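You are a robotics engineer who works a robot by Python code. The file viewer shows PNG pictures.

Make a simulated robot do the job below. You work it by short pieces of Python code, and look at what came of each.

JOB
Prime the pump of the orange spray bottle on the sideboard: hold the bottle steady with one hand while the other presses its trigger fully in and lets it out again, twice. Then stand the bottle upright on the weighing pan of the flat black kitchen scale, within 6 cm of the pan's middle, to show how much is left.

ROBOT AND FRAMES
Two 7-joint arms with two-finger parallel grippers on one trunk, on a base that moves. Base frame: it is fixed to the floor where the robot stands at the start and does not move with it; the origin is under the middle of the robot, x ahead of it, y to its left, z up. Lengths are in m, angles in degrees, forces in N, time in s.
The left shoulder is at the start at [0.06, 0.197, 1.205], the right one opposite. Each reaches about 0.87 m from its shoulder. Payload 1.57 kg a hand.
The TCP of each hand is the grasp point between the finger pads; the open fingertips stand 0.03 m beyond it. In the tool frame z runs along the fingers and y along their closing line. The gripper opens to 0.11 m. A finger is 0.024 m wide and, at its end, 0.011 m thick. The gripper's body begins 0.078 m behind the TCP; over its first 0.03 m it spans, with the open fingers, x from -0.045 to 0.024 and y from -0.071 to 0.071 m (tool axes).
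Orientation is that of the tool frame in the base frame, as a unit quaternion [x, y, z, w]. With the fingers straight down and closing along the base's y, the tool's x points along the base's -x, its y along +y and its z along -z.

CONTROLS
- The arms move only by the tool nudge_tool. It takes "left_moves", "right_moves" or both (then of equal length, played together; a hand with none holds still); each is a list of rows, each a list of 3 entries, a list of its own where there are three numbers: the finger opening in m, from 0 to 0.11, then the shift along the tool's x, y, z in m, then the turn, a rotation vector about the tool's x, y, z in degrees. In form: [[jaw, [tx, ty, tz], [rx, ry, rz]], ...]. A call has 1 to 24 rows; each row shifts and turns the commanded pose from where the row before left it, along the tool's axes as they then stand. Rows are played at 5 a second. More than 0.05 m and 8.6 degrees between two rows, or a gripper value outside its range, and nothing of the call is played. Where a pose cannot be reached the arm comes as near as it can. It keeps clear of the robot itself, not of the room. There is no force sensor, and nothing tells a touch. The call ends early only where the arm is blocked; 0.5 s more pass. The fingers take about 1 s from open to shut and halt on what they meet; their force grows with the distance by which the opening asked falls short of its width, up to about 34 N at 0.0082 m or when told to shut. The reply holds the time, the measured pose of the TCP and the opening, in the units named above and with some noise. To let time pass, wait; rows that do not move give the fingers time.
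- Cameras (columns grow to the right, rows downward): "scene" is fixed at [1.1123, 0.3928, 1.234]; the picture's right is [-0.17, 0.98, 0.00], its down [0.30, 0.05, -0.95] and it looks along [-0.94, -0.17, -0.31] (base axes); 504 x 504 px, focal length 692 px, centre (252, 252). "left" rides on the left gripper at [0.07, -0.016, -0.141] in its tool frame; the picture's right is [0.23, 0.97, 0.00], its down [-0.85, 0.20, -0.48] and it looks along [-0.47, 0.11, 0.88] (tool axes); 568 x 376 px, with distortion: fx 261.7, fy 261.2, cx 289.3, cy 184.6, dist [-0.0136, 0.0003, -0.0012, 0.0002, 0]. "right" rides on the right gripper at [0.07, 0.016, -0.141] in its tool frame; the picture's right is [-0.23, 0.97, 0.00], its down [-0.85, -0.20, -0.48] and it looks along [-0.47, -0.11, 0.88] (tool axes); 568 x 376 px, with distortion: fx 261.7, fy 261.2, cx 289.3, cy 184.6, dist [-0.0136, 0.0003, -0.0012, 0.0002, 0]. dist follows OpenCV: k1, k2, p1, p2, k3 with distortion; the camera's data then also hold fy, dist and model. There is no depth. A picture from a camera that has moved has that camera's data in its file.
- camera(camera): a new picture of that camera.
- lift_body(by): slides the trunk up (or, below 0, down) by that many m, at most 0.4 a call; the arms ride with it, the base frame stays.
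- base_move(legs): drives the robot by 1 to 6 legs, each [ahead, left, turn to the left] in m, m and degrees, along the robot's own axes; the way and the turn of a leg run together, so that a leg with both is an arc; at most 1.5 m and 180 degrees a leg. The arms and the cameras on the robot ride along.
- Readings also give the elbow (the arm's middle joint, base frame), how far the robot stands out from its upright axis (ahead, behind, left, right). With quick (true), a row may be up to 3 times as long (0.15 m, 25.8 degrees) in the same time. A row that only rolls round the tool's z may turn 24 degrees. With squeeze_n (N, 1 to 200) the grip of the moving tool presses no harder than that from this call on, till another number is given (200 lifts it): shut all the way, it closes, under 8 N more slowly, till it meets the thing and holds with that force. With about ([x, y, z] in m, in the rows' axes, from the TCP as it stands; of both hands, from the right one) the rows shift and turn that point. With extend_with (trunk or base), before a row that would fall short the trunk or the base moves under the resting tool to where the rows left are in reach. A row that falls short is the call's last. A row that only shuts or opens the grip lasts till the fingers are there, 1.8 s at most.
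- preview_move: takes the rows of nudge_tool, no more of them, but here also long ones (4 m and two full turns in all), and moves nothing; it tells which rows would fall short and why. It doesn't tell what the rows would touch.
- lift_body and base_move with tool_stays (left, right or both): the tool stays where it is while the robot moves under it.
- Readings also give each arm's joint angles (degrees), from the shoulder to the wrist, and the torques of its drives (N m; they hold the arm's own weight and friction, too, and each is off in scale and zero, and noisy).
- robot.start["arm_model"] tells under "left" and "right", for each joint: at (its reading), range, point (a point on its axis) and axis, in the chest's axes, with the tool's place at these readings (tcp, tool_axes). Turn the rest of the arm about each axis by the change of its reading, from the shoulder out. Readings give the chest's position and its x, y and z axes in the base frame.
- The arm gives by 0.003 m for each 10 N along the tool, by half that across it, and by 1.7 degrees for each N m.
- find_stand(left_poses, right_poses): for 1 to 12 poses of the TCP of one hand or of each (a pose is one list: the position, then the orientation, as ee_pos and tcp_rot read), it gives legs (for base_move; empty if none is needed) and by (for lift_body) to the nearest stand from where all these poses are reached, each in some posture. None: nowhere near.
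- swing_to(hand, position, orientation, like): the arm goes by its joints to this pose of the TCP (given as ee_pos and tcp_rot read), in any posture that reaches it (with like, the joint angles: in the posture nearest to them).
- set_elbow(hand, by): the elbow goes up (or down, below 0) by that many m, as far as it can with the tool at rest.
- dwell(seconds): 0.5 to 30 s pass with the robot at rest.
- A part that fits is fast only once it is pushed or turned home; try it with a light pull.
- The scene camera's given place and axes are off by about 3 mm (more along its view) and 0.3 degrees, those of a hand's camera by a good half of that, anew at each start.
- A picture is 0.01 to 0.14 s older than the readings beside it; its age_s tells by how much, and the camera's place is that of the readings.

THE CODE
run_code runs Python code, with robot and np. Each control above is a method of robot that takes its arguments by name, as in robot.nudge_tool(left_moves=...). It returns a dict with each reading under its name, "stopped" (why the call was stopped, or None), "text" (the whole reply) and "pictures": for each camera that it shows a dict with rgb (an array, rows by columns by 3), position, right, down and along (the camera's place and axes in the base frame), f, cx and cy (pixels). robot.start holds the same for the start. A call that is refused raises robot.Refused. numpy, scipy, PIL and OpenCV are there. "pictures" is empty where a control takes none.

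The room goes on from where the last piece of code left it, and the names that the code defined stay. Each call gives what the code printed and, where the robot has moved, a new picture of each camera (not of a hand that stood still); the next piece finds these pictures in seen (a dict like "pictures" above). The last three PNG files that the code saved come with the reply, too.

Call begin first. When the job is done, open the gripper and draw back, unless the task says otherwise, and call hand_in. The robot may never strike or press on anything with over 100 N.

Request:
begin()

```text
The code runs in /workdir/runs/start0.
time_s: 0.0
left_ee_pos: [0.4015, 0.4642, 1.166]
left_tcp_rot: [0.0, 1.0, -0.002, -0.001]
left_width: 0.1099
left_joint angles: [35.6, 18.0, -3.1, 93.2, 1.0, 68.8, -38.9]
left_joint torques: [0.65, -12.31, -0.05, -7.69, -0.04, 0.03, 0.02]
left_elbow: [0.1662, 0.2748, 1.4924]
right_ee_pos: [0.379, 0.0325, 1.1018]
right_tcp_rot: [0.0, 1.0, -0.001, -0.001]
right_width: 0.1101
right_joint angles: [-20.1, 16.2, 18.1, 109.5, -6.0, 55.2, 40.9]
right_joint torques: [-0.15, -8.02, 1.2, -6.04, 0.0, 0.14, 0.0]
right_elbow: [0.1705, -0.1429, 1.4942]
trunk travel left (down, up): [-0.7, 0.29]
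robot x, y, heading: [-0.0004, 0.0007, -0.1]
stands out: [0.453, 0.321, 0.536, 0.3]
chest position: [0.0019, 0.0017, 1.2053]
chest axes: [[1.0, 0.0, -0.0017], [0.0, 1.0, -0.0016], [0.0017, 0.0016, 1.0]]
at 0 s; pictures: scene, right, left
```

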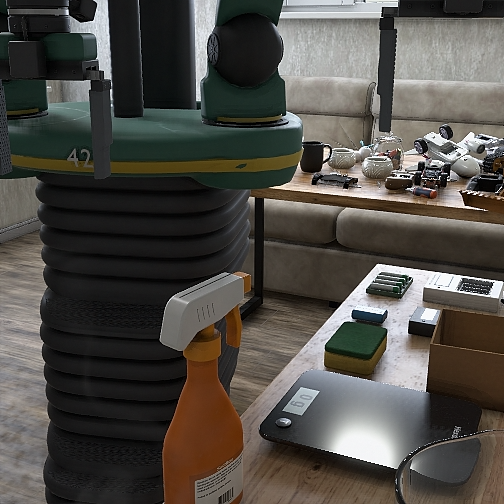

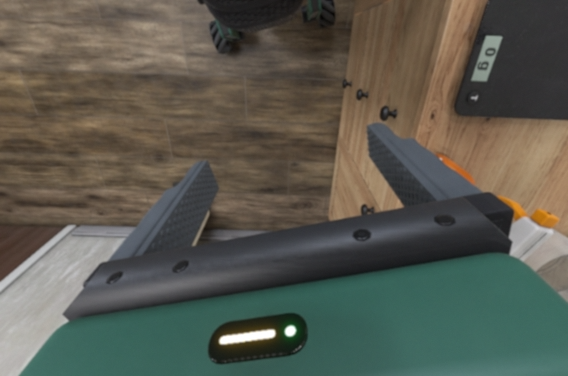

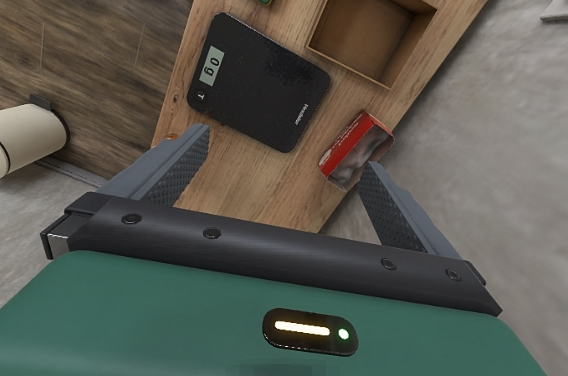

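```python
import cv2
from PIL import Image
from scipy.spatial.transform import Rotation as R
np.set_printoptions(precision=4, suppress=True, linewidth=160)
s=robot.start
for k,v in s.items():
    if k!='pictures': print(k,v)
for c,p in s['pictures'].items():
    print(c,{k:v for k,v in p.items() if k!='rgb'})
    im=Image.fromarray(p['rgb']); im.resize((im.width*2,im.height*2),Image.LANCZOS).save(c+'0.png')
```

```text
stopped None
text time_s: 0.0
left_ee_pos: [0.4015, 0.4642, 1.166]
left_tcp_rot: [0.0, 1.0, -0.002, -0.001]
left_width: 0.1099
left_joint angles: [35.6, 18.0, -3.1, 93.2, 1.0, 68.8, -38.9]
left_joint torques: [0.65, -12.31, -0.05, -7.69, -0.04, 0.03, 0.02]
left_elbow: [0.1662, 0.2748, 1.4924]
right_ee_pos: [0.379, 0.0325, 1.1018]
right_tcp_rot: [0.0, 1.0, -0.001, -0.001]
right_width: 0.1101
right_joint angles: [-20.1, 16.2, 18.1, 109.5, -6.0, 55.2, 40.9]
right_joint torques: [-0.15, -8.02, 1.2, -6.04, 0.0, 0.14, 0.0]
right_elbow: [0.1705, -0.1429, 1.4942]
trunk travel left (down, up): [-0.7, 0.29]
robot x, y, heading: [-0.0004, 0.0007, -0.1]
stands out: [0.453, 0.321, 0.536, 0.3]
chest position: [0.0019, 0.0017, 1.2053]
chest axes: [[1.0, 0.0, -0.0017], [0.0, 1.0, -0.0016], [0.0017, 0.0016, 1.0]]
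time_s 0.0
left_ee_pos [0.4015, 0.4642, 1.166]
left_tcp_rot [0.0, 1.0, -0.002, -0.001]
left_width 0.1099
left_joint angles [35.6, 18.0, -3.1, 93.2, 1.0, 68.8, -38.9]
left_joint torques [0.65, -12.31, -0.05, -7.69, -0.04, 0.03, 0.02]
left_elbow [0.1662, 0.2748, 1.4924]
right_ee_pos [0.379, 0.0325, 1.1018]
right_tcp_rot [0.0, 1.0, -0.001, -0.001]
right_width 0.1101
right_joint angles [-20.1, 16.2, 18.1, 109.5, -6.0, 55.2, 40.9]
right_joint torques [-0.15, -8.02, 1.2, -6.04, 0.0, 0.14, 0.0]
right_elbow [0.1705, -0.1429, 1.4942]
trunk travel left (down, up) [-0.7, 0.29]
robot x, y, heading [-0.0004, 0.0007, -0.1]
stands out [0.453, 0.321, 0.536, 0.3]
chest position [0.0019, 0.0017, 1.2053]
chest axes [[1.0, 0.0, -0.0017], [0.0, 1.0, -0.0016], [0.0017, 0.0016, 1.0]]
arm_model {'left': {'at': [35.56, 17.96, -3.13, 93.18, 1.04, 68.84, -38.92], 'range': [[-129.0, 129.0], [-18.0, 155.0], [-147.0, 147.0], [2.0, 147.0], [-164.0, 164.0], [-115.0, 115.0], [-172.0, 172.0]], 'point': [[0.0581, 0.1954, -0.0986], [0.0579, 0.1953, 0.0014], [0.0811, 0.2118, 0.0901], [0.1616, 0.2717, 0.2862], [0.2438, 0.3372, 0.284], [0.3967, 0.4607, 0.2087], [0.3968, 0.4608, 0.1387]], 'axis': [[-0.0017, -0.0016, 1.0], [-0.5816, 0.8135, 0.0003], [-0.2491, -0.1778, -0.952], [-0.6231, 0.782, 0.017], [-0.7265, -0.5866, 0.3579], [-0.6282, 0.778, 0.0001], [-0.0024, -0.0021, 1.0]], 'slides': [False, False, False, False, False, False, False], 'tcp': [0.3972, 0.4612, -0.0343], 'tool_axes': [[-1.0, 0.0, -0.0024], [-0.0001, 1.0, 0.0021], [0.0024, 0.0021, -1.0]]}, 'right': {'at': [-20.06, 16.19, 18.08, 109.45, -6.04, 55.22, 40.9], 'range': [[-129.0, 129.0], [-18.0, 155.0], [-147.0, 147.0], [2.0, 147.0], [-164.0, 164.0], [-115.0, 115.0], [-172.0, 172.0]], 'point': [[0.0581, -0.199, -0.0993], [0.0579, -0.1991, 0.0007],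 [0.0822, -0.1904, 0.0903], [0.1654, -0.1484, 0.2899], [0.2446, -0.0848, 0.2628], [0.3754, 0.0287, 0.1433], [0.3756, 0.0288, 0.0733]], 'axis': [[0.0017, 0.0016, -1.0], [-0.3429, 0.9394, 0.0009], [0.2602, 0.0941, 0.961], [-0.6061, 0.7907, 0.0867], [0.6221, 0.5391, -0.5678], [-0.6549, 0.7557, 0.0001], [0.0023, 0.0022, -1.0]], 'slides': [False, False, False, False, False, False, False], 'tcp': [0.376, 0.0292, -0.0997], 'tool_axes': [[-1.0, -0.0002, -0.0023], [-0.0002, 1.0, 0.0022], [0.0023, 0.0022, -1.0]]}}
scene {'position': array([1.1123, 0.3928, 1.234 ]), 'right': array([-0.1742,  0.9847,  0.    ]), 'down': array([ 0.305 ,  0.0539, -0.9508]), 'along': array([-0.9363, -0.1656, -0.3098]), 'f': 692.4, 'cx': 252.0, 'cy': 252.0, 'age_s': 0.096}
right {'position': array([0.309 , 0.0495, 1.2431]), 'right': array([ 0.2278,  0.9737, -0.0008]), 'down': array([ 0.8552, -0.1997,  0.4782]), 'along': array([ 0.4655, -0.1096, -0.8782]), 'f': 261.7, 'cx': 289.3, 'cy': 184.6, 'fy': 261.2, 'dist': array([-0.0136,  0.0003, -0.0012,  0.0002,  0.    ]), 'model': 'radial', 'age_s': 0.025}
left {'position': array([0.3321, 0.4485, 1.3081]), 'right': array([-0.2276,  0.9737, -0.0001]), 'down': array([0.8557, 0.2   , 0.4773]), 'along': array([ 0.4648,  0.1086, -0.8788]), 'f': 261.7, 'cx': 289.3, 'cy': 184.6, 'fy': 261.2, 'dist': array([-0.0136,  0.0003, -0.0012,  0.0002,  0.    ]), 'model': 'radial', 'age_s': 0.023}
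at 0 s; pictures: scene0.png, right0.png, left0.png
```

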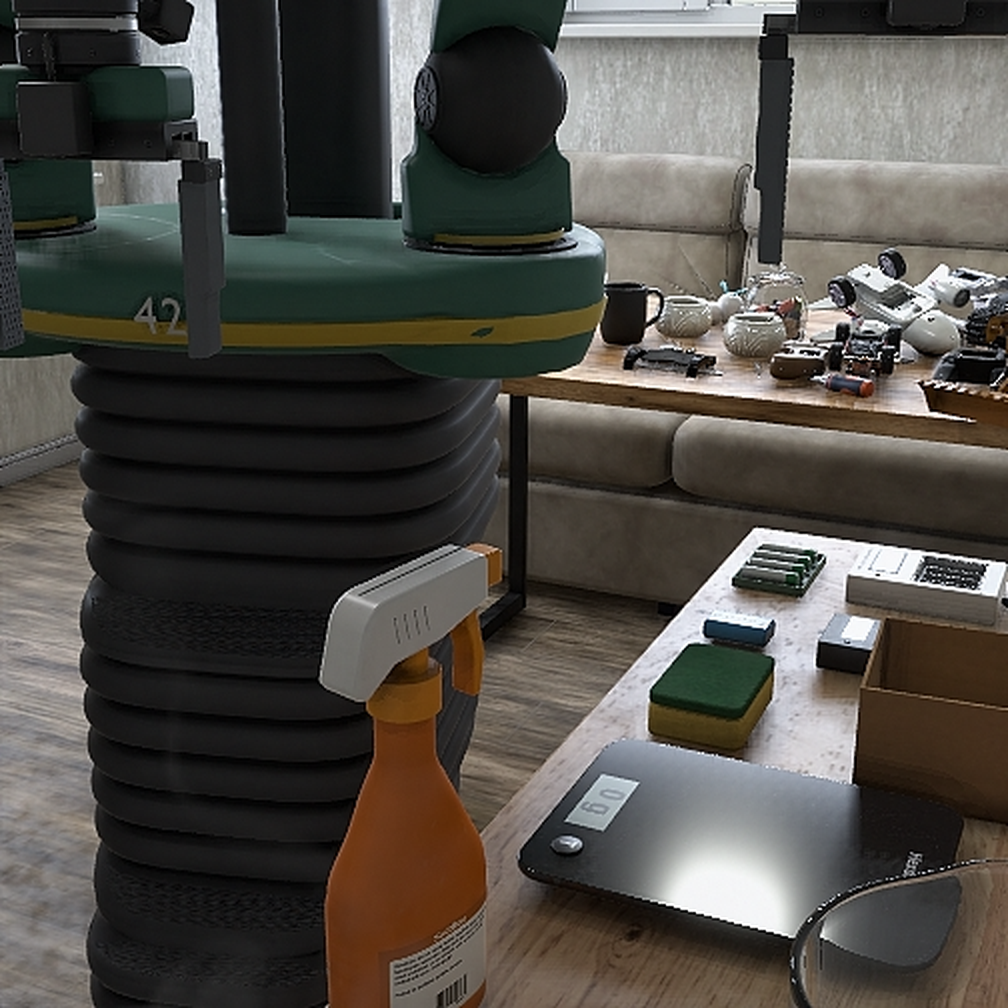

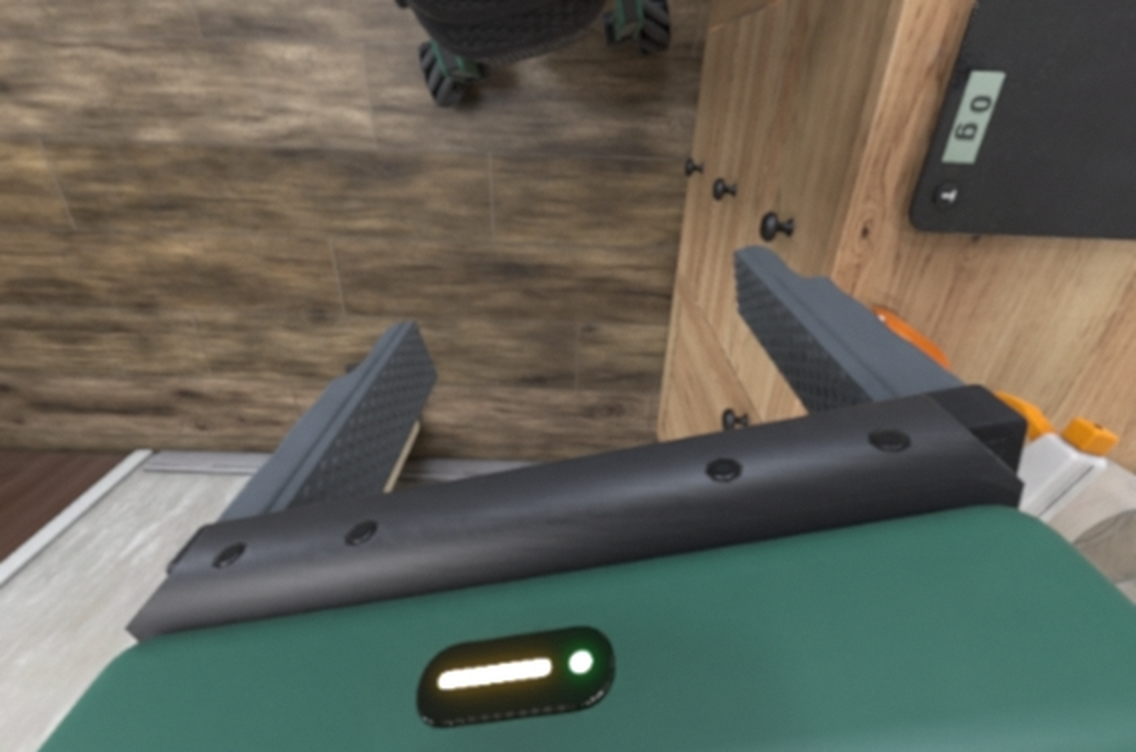

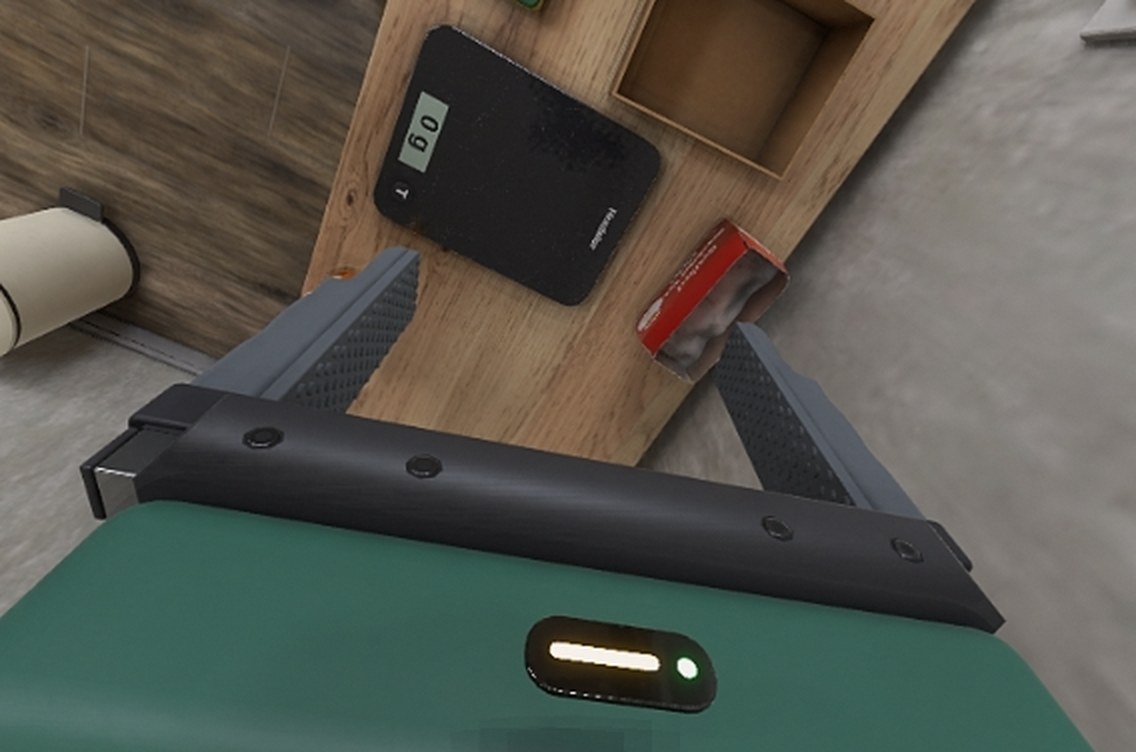

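```python
def Kmat(p): return np.array([[p['f'],0,p['cx']],[0,p.get('fy',p['f']),p['cy']],[0,0,1.]])
def Rc(p): return np.array([p['right'],p['down'],p['along']])
def ray(p,uv):
    d=np.array(p.get('dist',np.zeros(5)),float)
    n=cv2.undistortPoints(np.array([[uv]],float),Kmat(p),d)[0,0]
    v=Rc(p).T@np.array([n[0],n[1],1.]); return np.array(p['position']),v/np.linalg.norm(v)
def proj(p,X):
    X=np.atleast_2d(X); Y=(X-p['position'])@Rc(p).T
    d=np.array(p.get('dist',np.zeros(5)),float)
    return cv2.projectPoints(Y.astype(float),np.zeros(3),np.zeros(3),Kmat(p),d)[0][:,0]
def tri(*obs):
    A=np.zeros((3,3));b=np.zeros(3)
    for p,uv in obs:
        o,v=ray(p,uv);M=np.eye(3)-np.outer(v,v);A+=M;b+=M@o
    X=np.linalg.solve(A,b)
    return X,[float(np.round(np.linalg.norm(proj(p,X)[0]-uv),1)) for p,uv in obs]
def onz(p,uv,z):
    o,v=ray(p,uv); return o+v*(z-o[2])/v[2]
def crop(p,box,k,name,grid=None):
    im=Image.fromarray(p['rgb']).crop(box); im=im.resize((im.width*k,im.height*k),Image.BICUBIC)
    a=np.array(im)
    if grid:
        for u in range((box[0]//grid+1)*grid,box[2],grid):
            x=int((u-box[0]+.5)*k); cv2.line(a,(x,0),(x,8),(0,255,255),1); cv2.putText(a,str(u),(x-12,20),0,.4,(0,255,255),1)
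        for v in range((box[1]//grid+1)*grid,box[3],grid):
            y=int((v-box[1]+.5)*k); cv2.line(a,(0,y),(8,y),(0,255,255),1); cv2.putText(a,str(v),(10,y+4),0,.4,(0,255,255),1)
    Image.fromarray(a).save(name)
P0=s['pictures']; S,Rr,L=P0['scene'],P0['right'],P0['left']
print('T button',tri((S,(283,422)),(Rr,(473.5,97.5)),(L,(200.5,96))))
print('disp corner',tri((S,(300.5,386.5)),(Rr,(486,35)),(L,(211,45.5))))
print('disp corner',tri((S,(283,412)),(Rr,(471,80.5)),(L,(199,80))))
print('nozzle',tri((S,(243,281)),(Rr,(545,218))))
print('knot',tri((S,(318,467)),(Rr,(433,115)),(L,(176,98))))
```

```text
T button (array([0.449 , 0.3118, 0.8201]), [1.6, 1.4, 0.7])
disp corner (array([0.3637, 0.3221, 0.8183]), [1.6, 1.9, 1.0])
disp corner (array([0.4228, 0.3075, 0.817 ]), [0.9, 1.6, 0.7])
nozzle (array([0.534 , 0.282 , 1.0143]), [0.4, 0.4])
knot (array([0.4728, 0.295 , 0.7848]), [52.6, 16.3, 20.7])
at 0 s; pictures: none, as the robot has not moved
```

```python
st={'r':s}
def upd(r):
    st['r']=r
    if r.get('stopped'): print('STOPPED:',r['stopped'])
    return r
def pose(h):
    r=st['r']; return np.array(r[h+'_ee_pos']),R.from_quat(r[h+'_tcp_rot'])
jaw={'left':0.11,'right':0.11}
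def mkrows(p0,R0,p1,R1,j,step=0.03,ang=6.0,n=None):
    rv=(R0.inv()*R1).as_rotvec()
    if n is None: n=int(max(1,np.ceil(np.linalg.norm(p1-p0)/step),np.ceil(np.degrees(np.linalg.norm(rv))/ang)))
    rows=[];Rk=R0
    for i in range(n):
        rows.append([float(j),[float(x) for x in Rk.inv().apply((p1-p0)/n)],[float(x) for x in np.degrees(rv/n)]])
        Rk=Rk*R.from_rotvec(rv/n)
    return rows
def show(h=None):
    r=st['r']
    for hh in ([h] if h else ['left','right']):
        p,Q=pose(hh); M=Q.as_matrix()
        print(hh,'p',p,'x',M[:,0].round(3),'z',M[:,2].round(3),'w',r[hh+'_width'],'\n   q',r[hh+'_joint angles'],'elbow',r[hh+'_elbow'],'\n   tq',r[hh+'_joint torques'])
    print('t',r['time_s'],'base',r['robot x, y, heading'],'chest',r['chest position'])
def goto(h,p1=None,R1=None,j=None,step=0.03,ang=6.0,**kw):
    p0,R0=pose(h)
    p1=p0 if p1 is None else np.array(p1,float); R1=R0 if R1 is None else R1
    if j is not None: jaw[h]=j
    rows=mkrows(p0,R0,p1,R1,jaw[h],step,ang)
    for i in range(0,len(rows),24):
        r=upd(robot.nudge_tool(**{h+'_moves':rows[i:i+24]},**kw))
        if r['stopped']: break
    p,Q=pose(h)
    print(h,'err',(p-p1).round(4),'ang',round(np.degrees((Q.inv()*R1).magnitude()),2))
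    return r
def prev(h,p1,R1):
    p0,R0=pose(h)
    rows=mkrows(p0,R0,np.array(p1,float),R1,jaw[h],0.1,20)
    print(robot.preview_move(**{h+'_moves':rows})['text'])
def ori(z,x):
    z=np.array(z,float);z/=np.linalg.norm(z);x=np.array(x,float);x-=z*(x@z);x/=np.linalg.norm(x)
    return R.from_matrix(np.array([x,np.cross(z,x),z]).T)
pics={}
def snap(c,name):
    r=robot.camera(camera=c); pics[name]=r['pictures'][c]; return pics[name]
r=goto('left',[0.58,0.34,1.22],ori([0,0,-1],[-1,0,0]))
print(r['text'])
p=snap('left','L1'); crop(p,(0,0,568,376),2,'a.png',50)
```

```text
left err [-0.0007 -0.0003  0.001 ] ang 0.11
time_s: 3.1
left_ee_pos: [0.5793, 0.3397, 1.221]
left_tcp_rot: [0.0, 1.0, 0.0, 0.001]
left_width: 0.1099
left_joint angles: [16.1, 39.8, 1.6, 48.3, -1.0, 91.7, -14.9]
left_joint torques: [0.91, -16.68, 0.34, -7.62, 0.0, 0.05, 0.0]
left_elbow: [0.2764, 0.2588, 1.4203]
right_ee_pos: [0.3793, 0.0325, 1.1014]
right_tcp_rot: [0.0, 1.0, -0.001, -0.001]
right_width: 0.1101
right_joint angles: [-20.2, 16.2, 18.1, 109.4, -6.1, 55.3, 41.0]
right_joint torques: [0.24, -7.71, 0.99, -6.71, 0.01, 0.16, 0.01]
right_elbow: [0.1705, -0.1429, 1.4942]
left joints allow a turn about the tool's z of: [170.0, -200.0]
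trunk travel left (down, up): [-0.7, 0.29]
robot x, y, heading: [-0.0004, 0.0007, -0.1]
stands out: [0.623, 0.321, 0.411, 0.3]
chest position: [0.0018, 0.0008, 1.2046]
chest axes: [[1.0, 0.0, -0.0022], [0.0, 1.0, -0.0013], [0.0022, 0.0013, 1.0]]
at 3 s; pictures: scene, left, a.png
```

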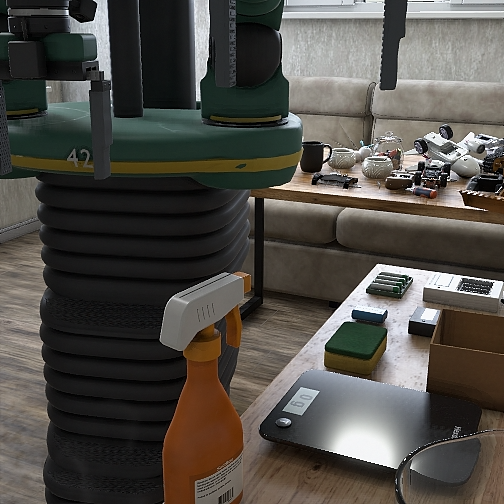

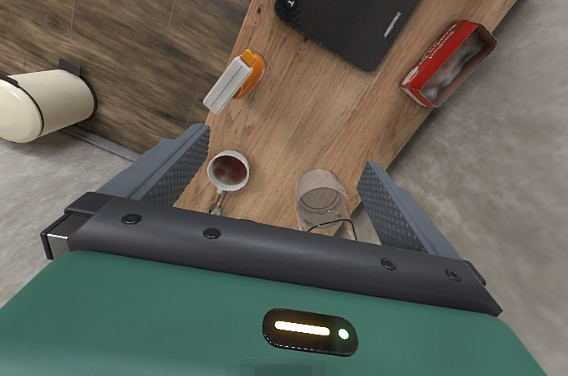

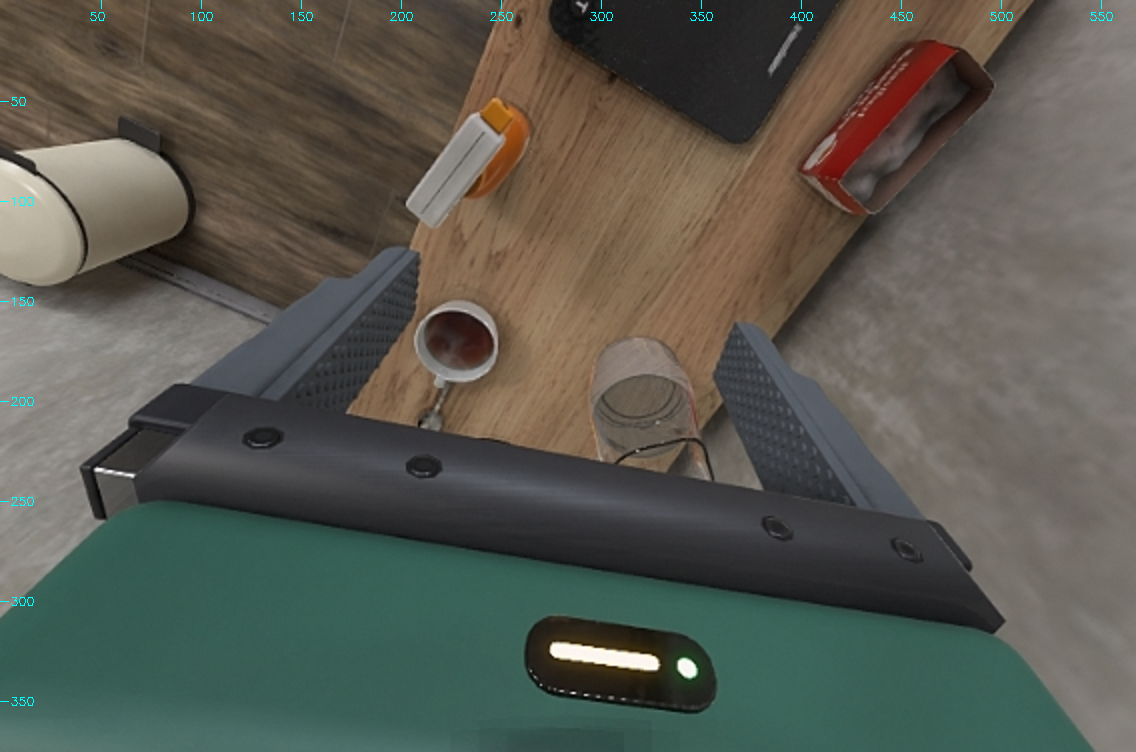

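```python
L1=pics['L1']
crop(L1,(180,30,300,130),8,'a.png',10)
crop(S,(140,255,280,395),7,'b.png',10)
print('nozzle',tri((S,(243,281)),(Rr,(545,218)),(L1,(248,57))))
for n,uv,z in [('headrear',(209,107),1.0),('cup',(228,170),0.88),('glassbase',(320,190),0.8),('edge1',(247,0),.8),('edge2',(175,205),.8),('back1',(512,0),.8),('back2',(385,170),.8)]:
    print(n,onz(L1,uv,z))
for n,uv in [('c1',(216,11)),('c2',(184,103)),('c3',(288,155)),('c4',(333,73))]:
    print(n,onz(L,uv,0.818))
Rside=ori([0,1,0],[0,0,1])
for ro in [ori([0,1,0],[0,0,1]),ori([0,1,0],[0,0,-1]),ori([0.5,0.866,0],[0,0,1])]:
    prev('right',[0.5,0.06,1.0],ro)
```

```text
nozzle (array([0.5353, 0.2818, 1.0145]), [0.9, 1.0, 1.3])
headrear [0.6101 0.237  1.    ]
cup [0.7616 0.2561 0.88  ]
glassbase [0.8068 0.4728 0.8   ]
edge1 [0.4629 0.2378 0.8   ]
edge2 [0.9336 0.1238 0.8   ]
back1 [0.3537 0.6971 0.8   ]
back2 [0.7192 0.6081 0.8   ]
c1 [0.3147 0.326  0.818 ]
c2 [0.4698 0.2831 0.818 ]
c3 [0.526  0.4911 0.818 ]
c4 [0.3596 0.5326 0.818 ]
every row is in reach
every row is in reach
every row is in reach
at 3 s; pictures: scene, a.png, b.png
```

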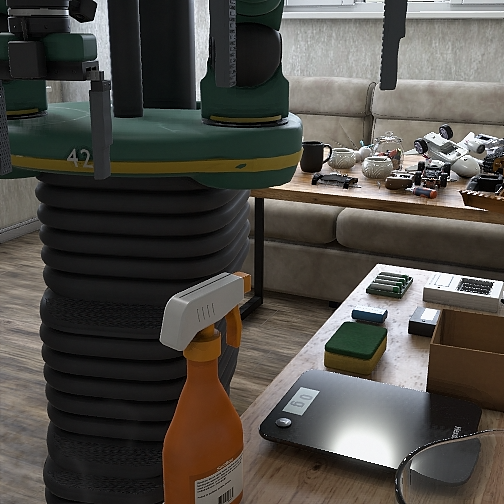

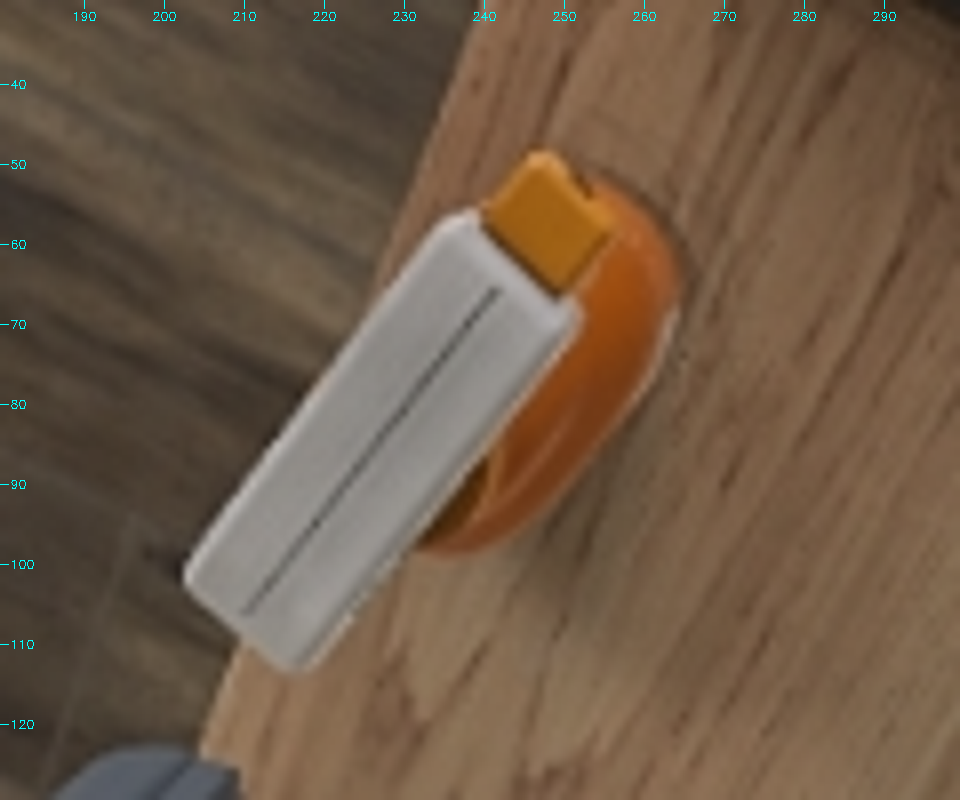

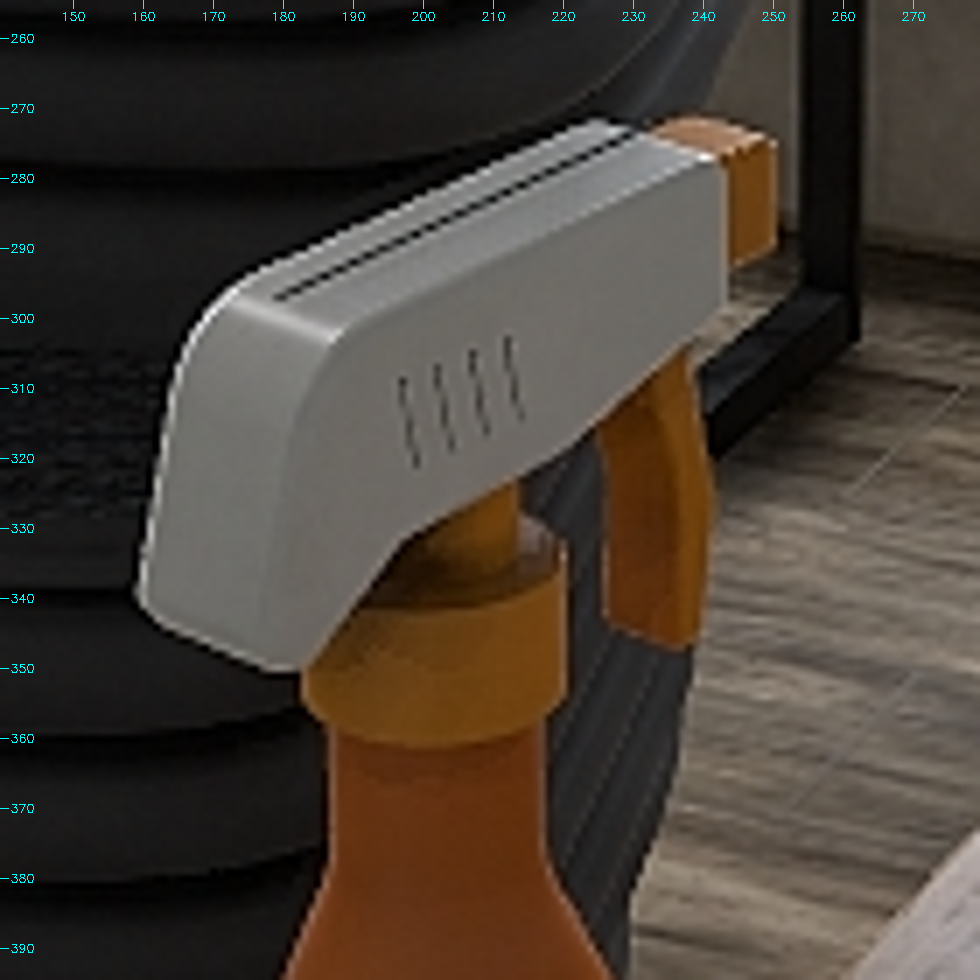

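```python
a,e1=tri((S,(229.5,273)),(L1,(241,65))); b,e2=tri((S,(178,296.5)),(L1,(209.7,105.7)))
print(a,e1,b,e2); u=a-b;u[2]=0;u/=np.linalg.norm(u);print(u,np.degrees(np.arctan2(u[1],u[0])))
AM=s['arm_model']
def fk(h,q,chest=None):
    m=AM[h]; r=st['r']
    c=np.array(r['chest position']) if chest is None else np.array(chest); A=np.array(r['chest axes']).T
    Rt=np.eye(3);t=np.zeros(3);pts=[]
    for i in range(7):
        p=np.array(m['point'][i]);ax=np.array(m['axis'][i]);ax=ax/np.linalg.norm(ax)
        pts.append(Rt@p+t)
        Ri=R.from_rotvec(ax*np.radians(q[i]-m['at'][i])).as_matrix()
        t=t+Rt@(p-Ri@p);Rt=Rt@Ri
    tcp=Rt@np.array(m['tcp'])+t; Ro=Rt@np.array(m['tool_axes']).T
    return c+A@tcp,R.from_matrix(A@Ro),np.array(pts)@A.T+c
print(fk('left',st['r']['left_joint angles'])[0],st['r']['left_ee_pos'])
from scipy.optimize import least_squares
def ik(h,p,Q,q0,chest=None,w=1e-4,qref=None):
    rg=np.array(AM[h]['range']); qref=rg.mean(1) if qref is None else np.array(qref)
    def f(q):
        pp,QQ,_=fk(h,q,chest); return np.r_[(pp-p)*10,(Q.inv()*QQ).as_rotvec()*2,w*(q-qref)]
    o=least_squares(f,np.clip(q0,rg[:,0]+1,rg[:,1]-1),bounds=(rg[:,0],rg[:,1]))
    return o.x,np.linalg.norm(o.fun[:6])
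def iks(h,p,Q,chest=None,n=14):
    rg=np.array(AM[h]['range']);out=[];g=np.random.default_rng(0)
    for i in range(n):
        q,e=ik(h,np.array(p),Q,g.uniform(rg[:,0],rg[:,1]),chest)
        if e<0.01 and not any(np.abs(q-o).max()<15 for o in out): out.append(q)
    for q in out: print('  q',q.round(0),'elbow',fk(h,q,chest)[2][3].round(2),'wrist',fk(h,q,chest)[2][5].round(2))
    return out
n=np.array([u[1],-u[0],0]);print(n)
for nm,p,Q in [('view',np.array([0.58,0.26,0.98])-0.14*n,ori(n,[0,0,1])),('grasp',[0.58,0.26,0.88],ori(n,[0,0,1])),('scale',[0.42,0.41,0.9],ori([.25,.97,0],[0,0,1]))]:
    print(nm); iks('right',p,Q)
print('left');iks('left',[0.42,0.15,1.0],ori([-.17,-.98,0],[0,0,1]));print();iks('left',[0.42,0.15,1.0],ori([-.17,-.98,0],[0,0,-1]))
```

```text
[0.5461 0.274  1.0257] [1.9, 1.4] [0.6022 0.2421 1.0231] [1.5, 1.0]
[-0.869   0.4947  0.    ] 150.34837491759214
[0.5755 0.3379 1.2242] [0.5793, 0.3397, 1.221]
[0.4947 0.869  0.    ]
view
  q [  49.  135.   78.  109. -164.    5. -152.] elbow [ 0.23 -0.34  0.98] wrist [ 0.39 -0.07  0.98]
  q [ -79.  107.  -62.  109. -157.   99.   70.] elbow [0.15 0.08 1.1 ] wrist [ 0.39 -0.07  0.98]
  q [ -82.  114.  -66.  109.   30.  -95. -103.] elbow [0.13 0.07 1.07] wrist [ 0.39 -0.07  0.98]
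  q [ 24.  88.  47. 109. 116.  49. -29.] elbow [ 0.35 -0.3   1.19] wrist [ 0.39 -0.07  0.98]
  q [ 49. 135.  78. 109.  17.  -5.  27.] elbow [ 0.23 -0.34  0.98] wrist [ 0.39 -0.07  0.98]
grasp
  q [  6. 129.  87.  60.  60.  20.  -4.] elbow [ 0.3  -0.19  1.01] wrist [0.46 0.05 0.88]
  q [   5.  135.   97.   60. -142.  -16. -172.] elbow [ 0.28 -0.18  0.99] wrist [0.46 0.05 0.88]
  q [ -67.  120.  -72.   60. -146.   67.   59.] elbow [0.19 0.03 1.04] wrist [0.46 0.05 0.88]
  q [ -58.  106.  -47.   60.   10.  -73. -138.] elbow [0.24 0.04 1.1 ] wrist [0.46 0.05 0.88]
  q [ -6. 105.  45.  60. -69. -47. 172.] elbow [ 0.35 -0.14  1.1 ] wrist [0.46 0.05 0.88]
scale
  q [-14. 136. 102.  62.  50.  12.  -5.] elbow [ 0.27 -0.11  0.99] wrist [0.36 0.17 0.9 ]
  q [ -16.  139.  108.   62. -149.  -10. -172.] elbow [ 0.26 -0.11  0.98] wrist [0.36 0.17 0.9 ]
  q [ -84.  112.  -63.   62. -155.   67.   53.] elbow [0.12 0.08 1.08] wrist [0.36 0.17 0.9 ]
  q [ -76.  102.  -44.   62.    9.  -70. -140.] elbow [0.15 0.09 1.12] wrist [0.36 0.17 0.9 ]
  q [-25. 103.  46.  62. -62. -46. 167.] elbow [ 0.32 -0.05  1.11] wrist [0.36 0.17 0.9 ]
left
  q [44. 74. 24. 89. 39. 89. 29.] elbow [0.29 0.4  1.26] wrist [0.46 0.39 1.  ]
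  q [  34.   71.   11.   89. -131.  -95. -158.] elbow [0.32 0.36 1.27] wrist [0.46 0.39 1.  ]
  q [ 76. 130.  94.  89. 140. -89. -88.] elbow [0.15 0.42 1.01] wrist [0.46 0.39 1.  ]

  q [  69.   98.   62.   89.   -2.   77. -118.] elbow [0.2  0.47 1.15] wrist [0.46 0.39 1.  ]
  q [  15.   71.  -14.   89. -115. -110.   12.] elbow [0.35 0.28 1.27] wrist [0.46 0.39 1.  ]
  q [ 73. 109.  73.  89. 164. -79.  74.] elbow [0.18 0.47 1.1 ] wrist [0.46 0.39 1.  ]
at 3 s; pictures: none, as the robot has not moved
```

```python
B=np.array([0.58,0.255,0.0])
Qr=ori(n,[0,0,1])
r=upd(robot.lift_body(by=-0.08,tool_stays='both')); show()
pt=B-0.27*n+[0,0,1.02]
qs=iks('right',pt,Qr)
```

```text
left p [0.5791 0.3393 1.2222] x [-1.     0.    -0.002] z [ 0.002  0.    -1.   ] w 0.1099 
   q [15.4, 47.5, 0.2, 23.9, -0.2, 108.4, -15.4] elbow [0.3034, 0.2638, 1.3325] 
   tq [0.62, -16.62, 0.41, -7.04, 0.02, -0.03, 0.01]
right p [0.3799 0.0327 1.1022] x [-1.     0.     0.002] z [-0.002 -0.002 -1.   ] w 0.1101 
   q [-19.4, 12.0, 18.6, 104.1, -4.3, 64.6, 39.5] elbow [0.1508, -0.1557, 1.4462] 
   tq [-0.2, -7.2, 0.56, -6.35, -0.04, 0.01, 0.0]
t 4.7 base [-0.0004, 0.0007, -0.1] chest [0.0027, 0.0018, 1.1502]
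  q [  75.  114.   70.  136. -160.    6. -141.] elbow [ 0.16 -0.46  1.01] wrist [ 0.33 -0.19  1.02]
  q [ -82.  125.  -73.  136. -137.  115.  106.] elbow [0.13 0.04 0.96] wrist [ 0.33 -0.19  1.02]
  q [ -36.   57.  -34.  136.  -43. -115. -165.] elbow [ 0.3  -0.05  1.3 ] wrist [ 0.33 -0.19  1.02]
  q [ 43.  63.  42. 136. 110.  57. -21.] elbow [ 0.29 -0.38  1.27] wrist [ 0.33 -0.19  1.02]
  q [  84.  138.   75.  136. -109.   27.  156.] elbow [ 0.11 -0.39  0.91] wrist [ 0.33 -0.19  1.02]
  q [ 75. 115.  70. 136.  24.  -7.  34.] elbow [ 0.16 -0.46  1.01] wrist [ 0.33 -0.19  1.02]
at 5 s; pictures: scene
```

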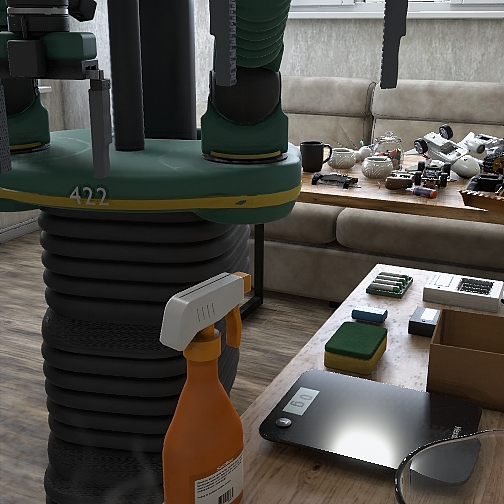

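```python
q0=np.array(st['r']['right_joint angles']); q1=np.array([43,63,42,136,110,57,-21.])
for t in np.linspace(0,1,7):
    p_,Q_,pts=fk('right',q0+(q1-q0)*t); print(p_.round(3),pts[3].round(2),pts[5].round(2))
try:
    r=upd(robot.swing_to(hand='right',position=[float(x) for x in pt],orientation=[float(x) for x in Qr.as_quat()],like=[float(x) for x in q1])); show('right')
    p=snap('right','R1')
except robot.Refused as e: print(e)
```

```text
[0.378 0.03  1.104] [ 0.15 -0.15  1.45] [0.38 0.03 1.35]
[0.331 0.041 1.045] [ 0.2  -0.16  1.43] [ 0.41 -0.01  1.27]
[0.305 0.064 1.024] [ 0.24 -0.19  1.41] [ 0.43 -0.06  1.19]
[0.312 0.085 1.027] [ 0.27 -0.22  1.38] [ 0.42 -0.11  1.13]
[0.351 0.087 1.036] [ 0.29 -0.27  1.35] [ 0.4  -0.15  1.08]
[0.405 0.063 1.035] [ 0.3  -0.32  1.31] [ 0.36 -0.18  1.04]
[0.452 0.015 1.018] [ 0.29 -0.38  1.27] [ 0.33 -0.19  1.02]
right p [0.4486 0.0199 1.0177] x [ 0.001 -0.001  1.   ] z [0.498 0.867 0.001] w 0.1101 
   q [42.4, 62.9, 41.9, 136.4, 109.5, 57.5, -20.9] elbow [0.2897, -0.3745, 1.2721] 
   tq [-0.28, -8.52, 6.66, 1.01, -0.47, 1.41, -0.05]
t 7.5 base [-0.0004, 0.0007, -0.1] chest [0.0019, 0.0, 1.1498]
at 8 s; pictures: scene, right
```

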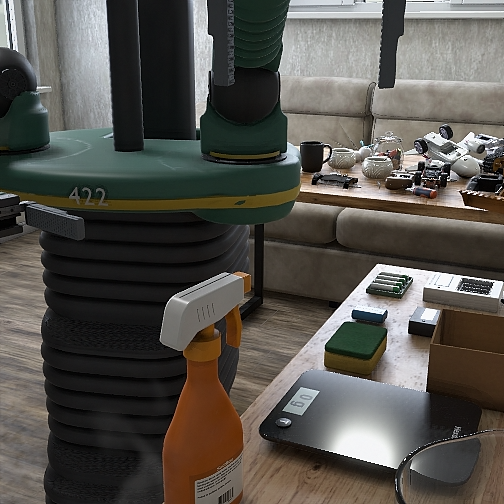

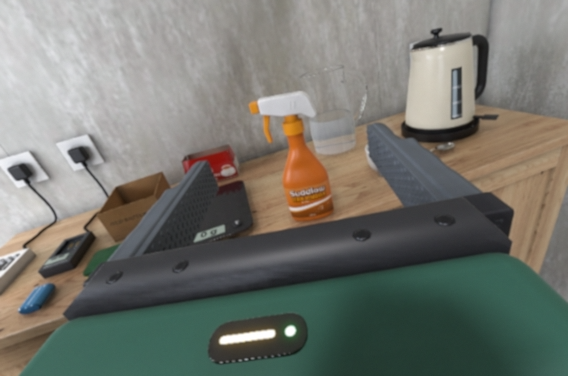

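```python
r=goto('right',B-0.13*n+[0,0,0.97],Qr); show('right')
p=snap('right','R2')
def rect(p,O,e1,e2,r1,r2,res=0.0003,name='a.png',step=0.01):
    a1=np.arange(r1[0],r1[1],res); a2=np.arange(r2[1],r2[0],-res)
    G=O+a1[None,:,None]*np.array(e1)+a2[:,None,None]*np.array(e2)
    uv=proj(p,G.reshape(-1,3)).reshape(len(a2),len(a1),2).astype(np.float32)
    im=cv2.remap(p['rgb'],uv[...,0],uv[...,1],cv2.INTER_CUBIC)
    ov=im.copy()
    for t in np.arange(np.ceil(r1[0]/step)*step,r1[1],step):
        x=int((t-r1[0])/res); cv2.line(ov,(x,0),(x,im.shape[0]),(0,255,255),1)
    for t in np.arange(np.ceil(r2[0]/step)*step,r2[1],step):
        y=int((r2[1]-t)/res); cv2.line(ov,(0,y),(im.shape[1],y),(0,255,255),1)
    im=cv2.addWeighted(im,.8,ov,.2,0)
    for t in np.arange(np.ceil(r1[0]/step)*step,r1[1],step):
        x=int((t-r1[0])/res); cv2.putText(im,'%d'%round(t*1000),(x-10,12),0,.35,(0,0,255),1)
    for t in np.arange(np.ceil(r2[0]/step)*step,r2[1],step):
        y=int((r2[1]-t)/res); cv2.putText(im,'%d'%round(t*1000),(0,y+4),0,.35,(0,0,255),1)
    if name: Image.fromarray(im).save(name)
    return im
O=np.array([*((a+b)/2)[:2],0]);print(O)
i1=rect(p,O,-u,[0,0,1],(-0.08,0.08),(0.78,1.04),name=None)
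i2=rect(pics['R1'],O,-u,[0,0,1],(-0.08,0.08),(0.78,1.04),name=None)
Image.fromarray(np.hstack([i1,i2])).save('a.png')
```

```text
right err [-0.0011  0.0009  0.0009] ang 0.11
right p [0.5146 0.1429 0.9709] x [-0.001 -0.001  1.   ] z [0.496 0.868 0.001] w 0.1101 
   q [20.7, 76.8, 45.4, 114.1, 123.0, 53.0, -26.0] elbow [0.3595, -0.2846, 1.1961] 
   tq [0.31, -10.4, 8.55, 0.05, -0.58, 1.39, -0.07]
t 9.7 base [-0.0004, 0.0007, -0.1] chest [0.0035, 0.0006, 1.1498]
[0.5742 0.2581 0.    ]
at 10 s; pictures: scene, right, a.png
```

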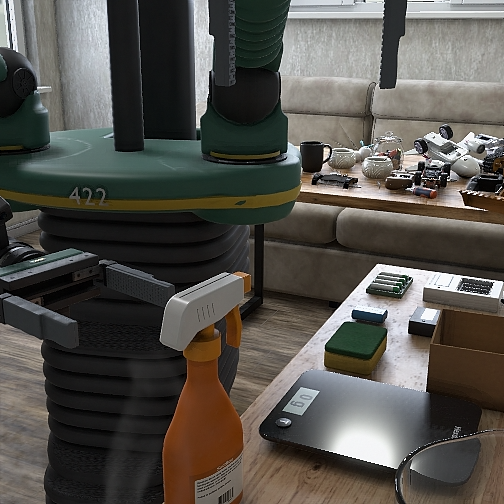

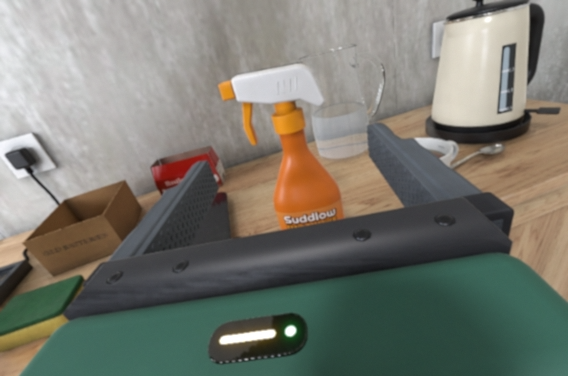

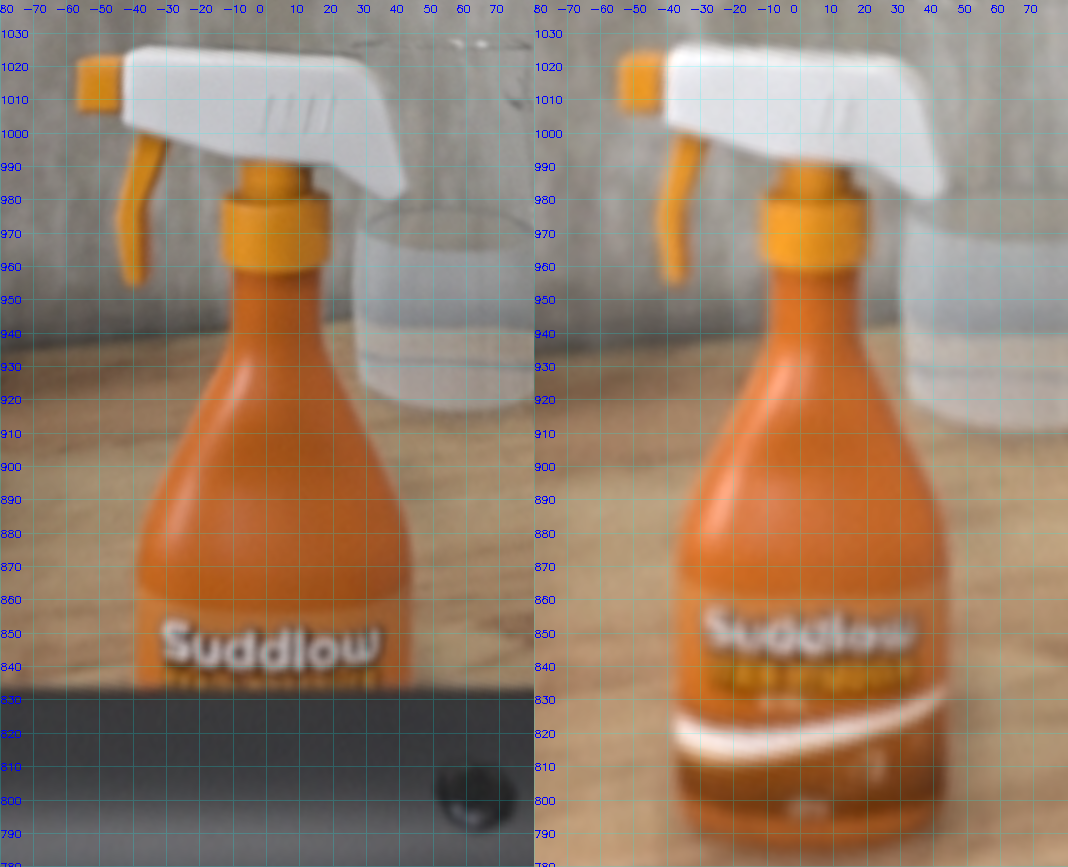

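```python
def warp(p,xr,yr,z,res=0.001):
    xs=np.arange(*xr,res);ys=np.arange(*yr,res)
    G=np.stack([*np.meshgrid(xs,ys,indexing='ij'),np.full((len(xs),len(ys)),z)],-1)
    uv=proj(p,G.reshape(-1,3)).reshape(len(xs),len(ys),2).astype(np.float32)
    return cv2.remap(p['rgb'],uv[...,0],uv[...,1],cv2.INTER_CUBIC)
def hp(i):
    g=i.astype(np.float32).mean(2); g=cv2.GaussianBlur(g,(0,0),1.5)-cv2.GaussianBlur(g,(0,0),8); return (g-g.mean())/g.std()
for nm,xr,yr in [('board',(0.54,0.64),(0.36,0.5)),('scale logo',(0.46,0.505),(0.46,0.50))]:
    zs=np.arange(0.78,0.84,0.001); c=[(hp(warp(L,xr,yr,z))*hp(warp(L1,xr,yr,z))).mean() for z in zs]
    print(nm,zs[np.argmax(c)],max(c))
rect(L,np.array([0,0,0.8175]),[1,0,0],[0,1,0],(0.28,0.62),(0.24,0.58),res=0.0004,name='a.png',step=0.02)
# bottle axis from neck silhouettes
R2=pics['R2']
X=O+0.003*(-u)+[0,0,0.948]
print(tri((S,(202,368)),(R2,tuple(proj(R2,X)[0]))), X)
def hori(adeg,pitch,up=1):
    a_=np.radians(adeg);p_=np.radians(pitch)
    return ori([np.cos(a_)*np.cos(p_),np.sin(a_)*np.cos(p_),-np.sin(p_)],[0,0,up])
qr=np.array(st['r']['right_joint angles'])
for P_,a_ in [([0.577,0.256,0.862],60.3),([0.46,0.12,0.9],70),([0.42,0.41,0.88],76)]:
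    q,e=ik('right',np.array(P_),hori(a_,12),qr,qref=qr);print(q.round(0),round(e,4),fk('right',q)[2][3].round(2))
for a_,pi in [(70,0),(70,12),(80,10)]:
    print(a_,pi);iks('left',[0.46,0.12,0.995],hori(a_+180,pi),n=8)
```

```text
board 0.802 0.87632245
scale logo 0.8170000000000001 0.90053093
(array([0.5767, 0.254 , 0.9476]), [1.8, 1.5]) [0.5768 0.2566 0.948 ]
[ -2.  91.  45.  78. 129.  35. -20.] 0.0 [ 0.37 -0.16  1.12]
[ 21.  76.  38. 116. 113.  45. -21.] 0.0 [ 0.36 -0.29  1.2 ]
[-21.  90.  49.  76. 135.  32. -26.] 0.0 [ 0.34 -0.06  1.12]
70 0
  q [35. 73. 27. 77. 39. 98. 40.] elbow [0.32 0.36 1.21] wrist [0.54 0.35 0.99]
  q [  24.   69.    9.   77. -128. -105. -148.] elbow [0.34 0.31 1.23] wrist [0.54 0.35 1.  ]
70 12
  q [32. 63. 23. 82. 38. 91. 39.] elbow [0.32 0.34 1.26] wrist [0.54 0.34 1.05]
  q [  22.   61.    7.   83. -131.  -98. -148.] elbow [0.33 0.3  1.27] wrist [0.54 0.34 1.05]
80 10
  q [39. 62. 26. 92. 43. 83. 37.] elbow [0.3  0.36 1.27] wrist [0.5  0.36 1.04]
  q [  26.   58.    9.   92. -126.  -91. -151.] elbow [0.32 0.32 1.28] wrist [0.5  0.36 1.04]
at 10 s; pictures: a.png
```

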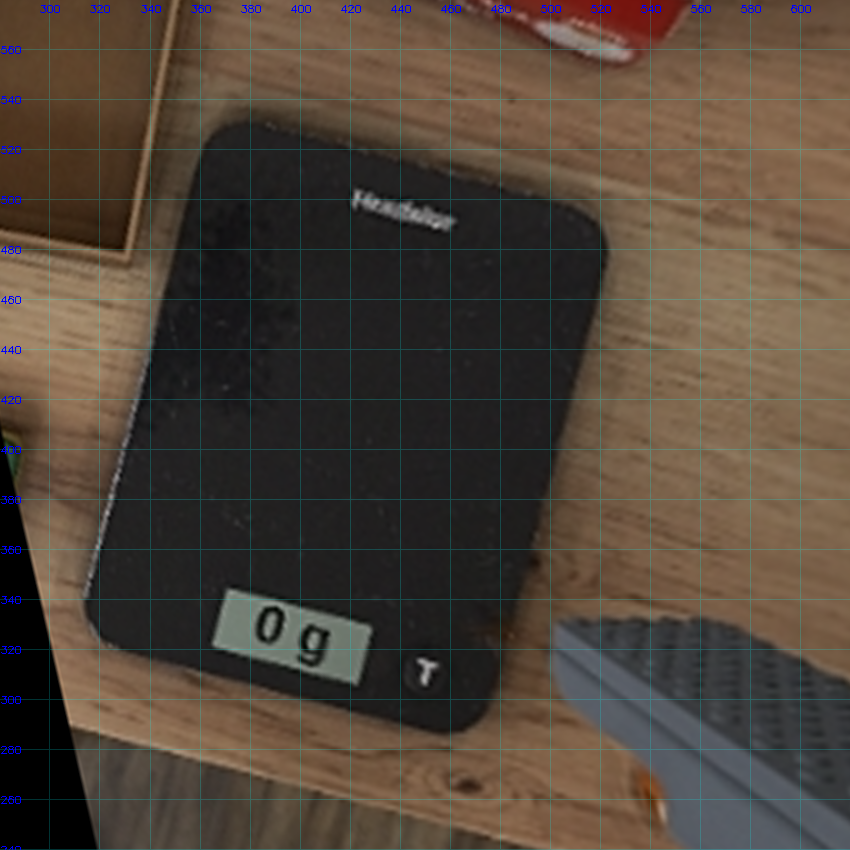

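```python
Bc=np.array([0.5768,0.2555,0.0]); a0=np.degrees(np.arctan2(n[1],n[0])); Qg=hori(a0,12); ZG=0.862
zt=Qg.as_matrix()[:,2]
Pg=Bc+[0,0,ZG]
r=goto('right',Pg-0.12*zt,Qg); 
r=goto('right',Pg-0.075*zt,Qg); show('right')
p=snap('right','R3'); pl=snap('left','L2')
rect(p,Bc,-u,[0,0,1],(-0.08,0.08),(0.78,0.96),name='a.png')
crop(pl,(100,0,330,170),4,'b.png',20)
```

```text
right err [0.0005 0.0008 0.0008] ang 0.15
right err [-0.0015 -0.0009  0.0013] ang 0.15
right p [0.539  0.1908 0.8789] x [0.104 0.181 0.978] z [ 0.482  0.851 -0.209] w 0.1101 
   q [8.6, 83.1, 41.9, 98.5, 130.3, 42.4, -25.6] elbow [0.3743, -0.2198, 1.1625] 
   tq [0.1, -11.56, 8.41, -0.83, -0.41, 1.34, -0.07]
t 11.9 base [-0.0004, 0.0007, -0.1] chest [0.0035, 0.0008, 1.1498]
at 12 s; pictures: scene, right, a.png, b.png
```

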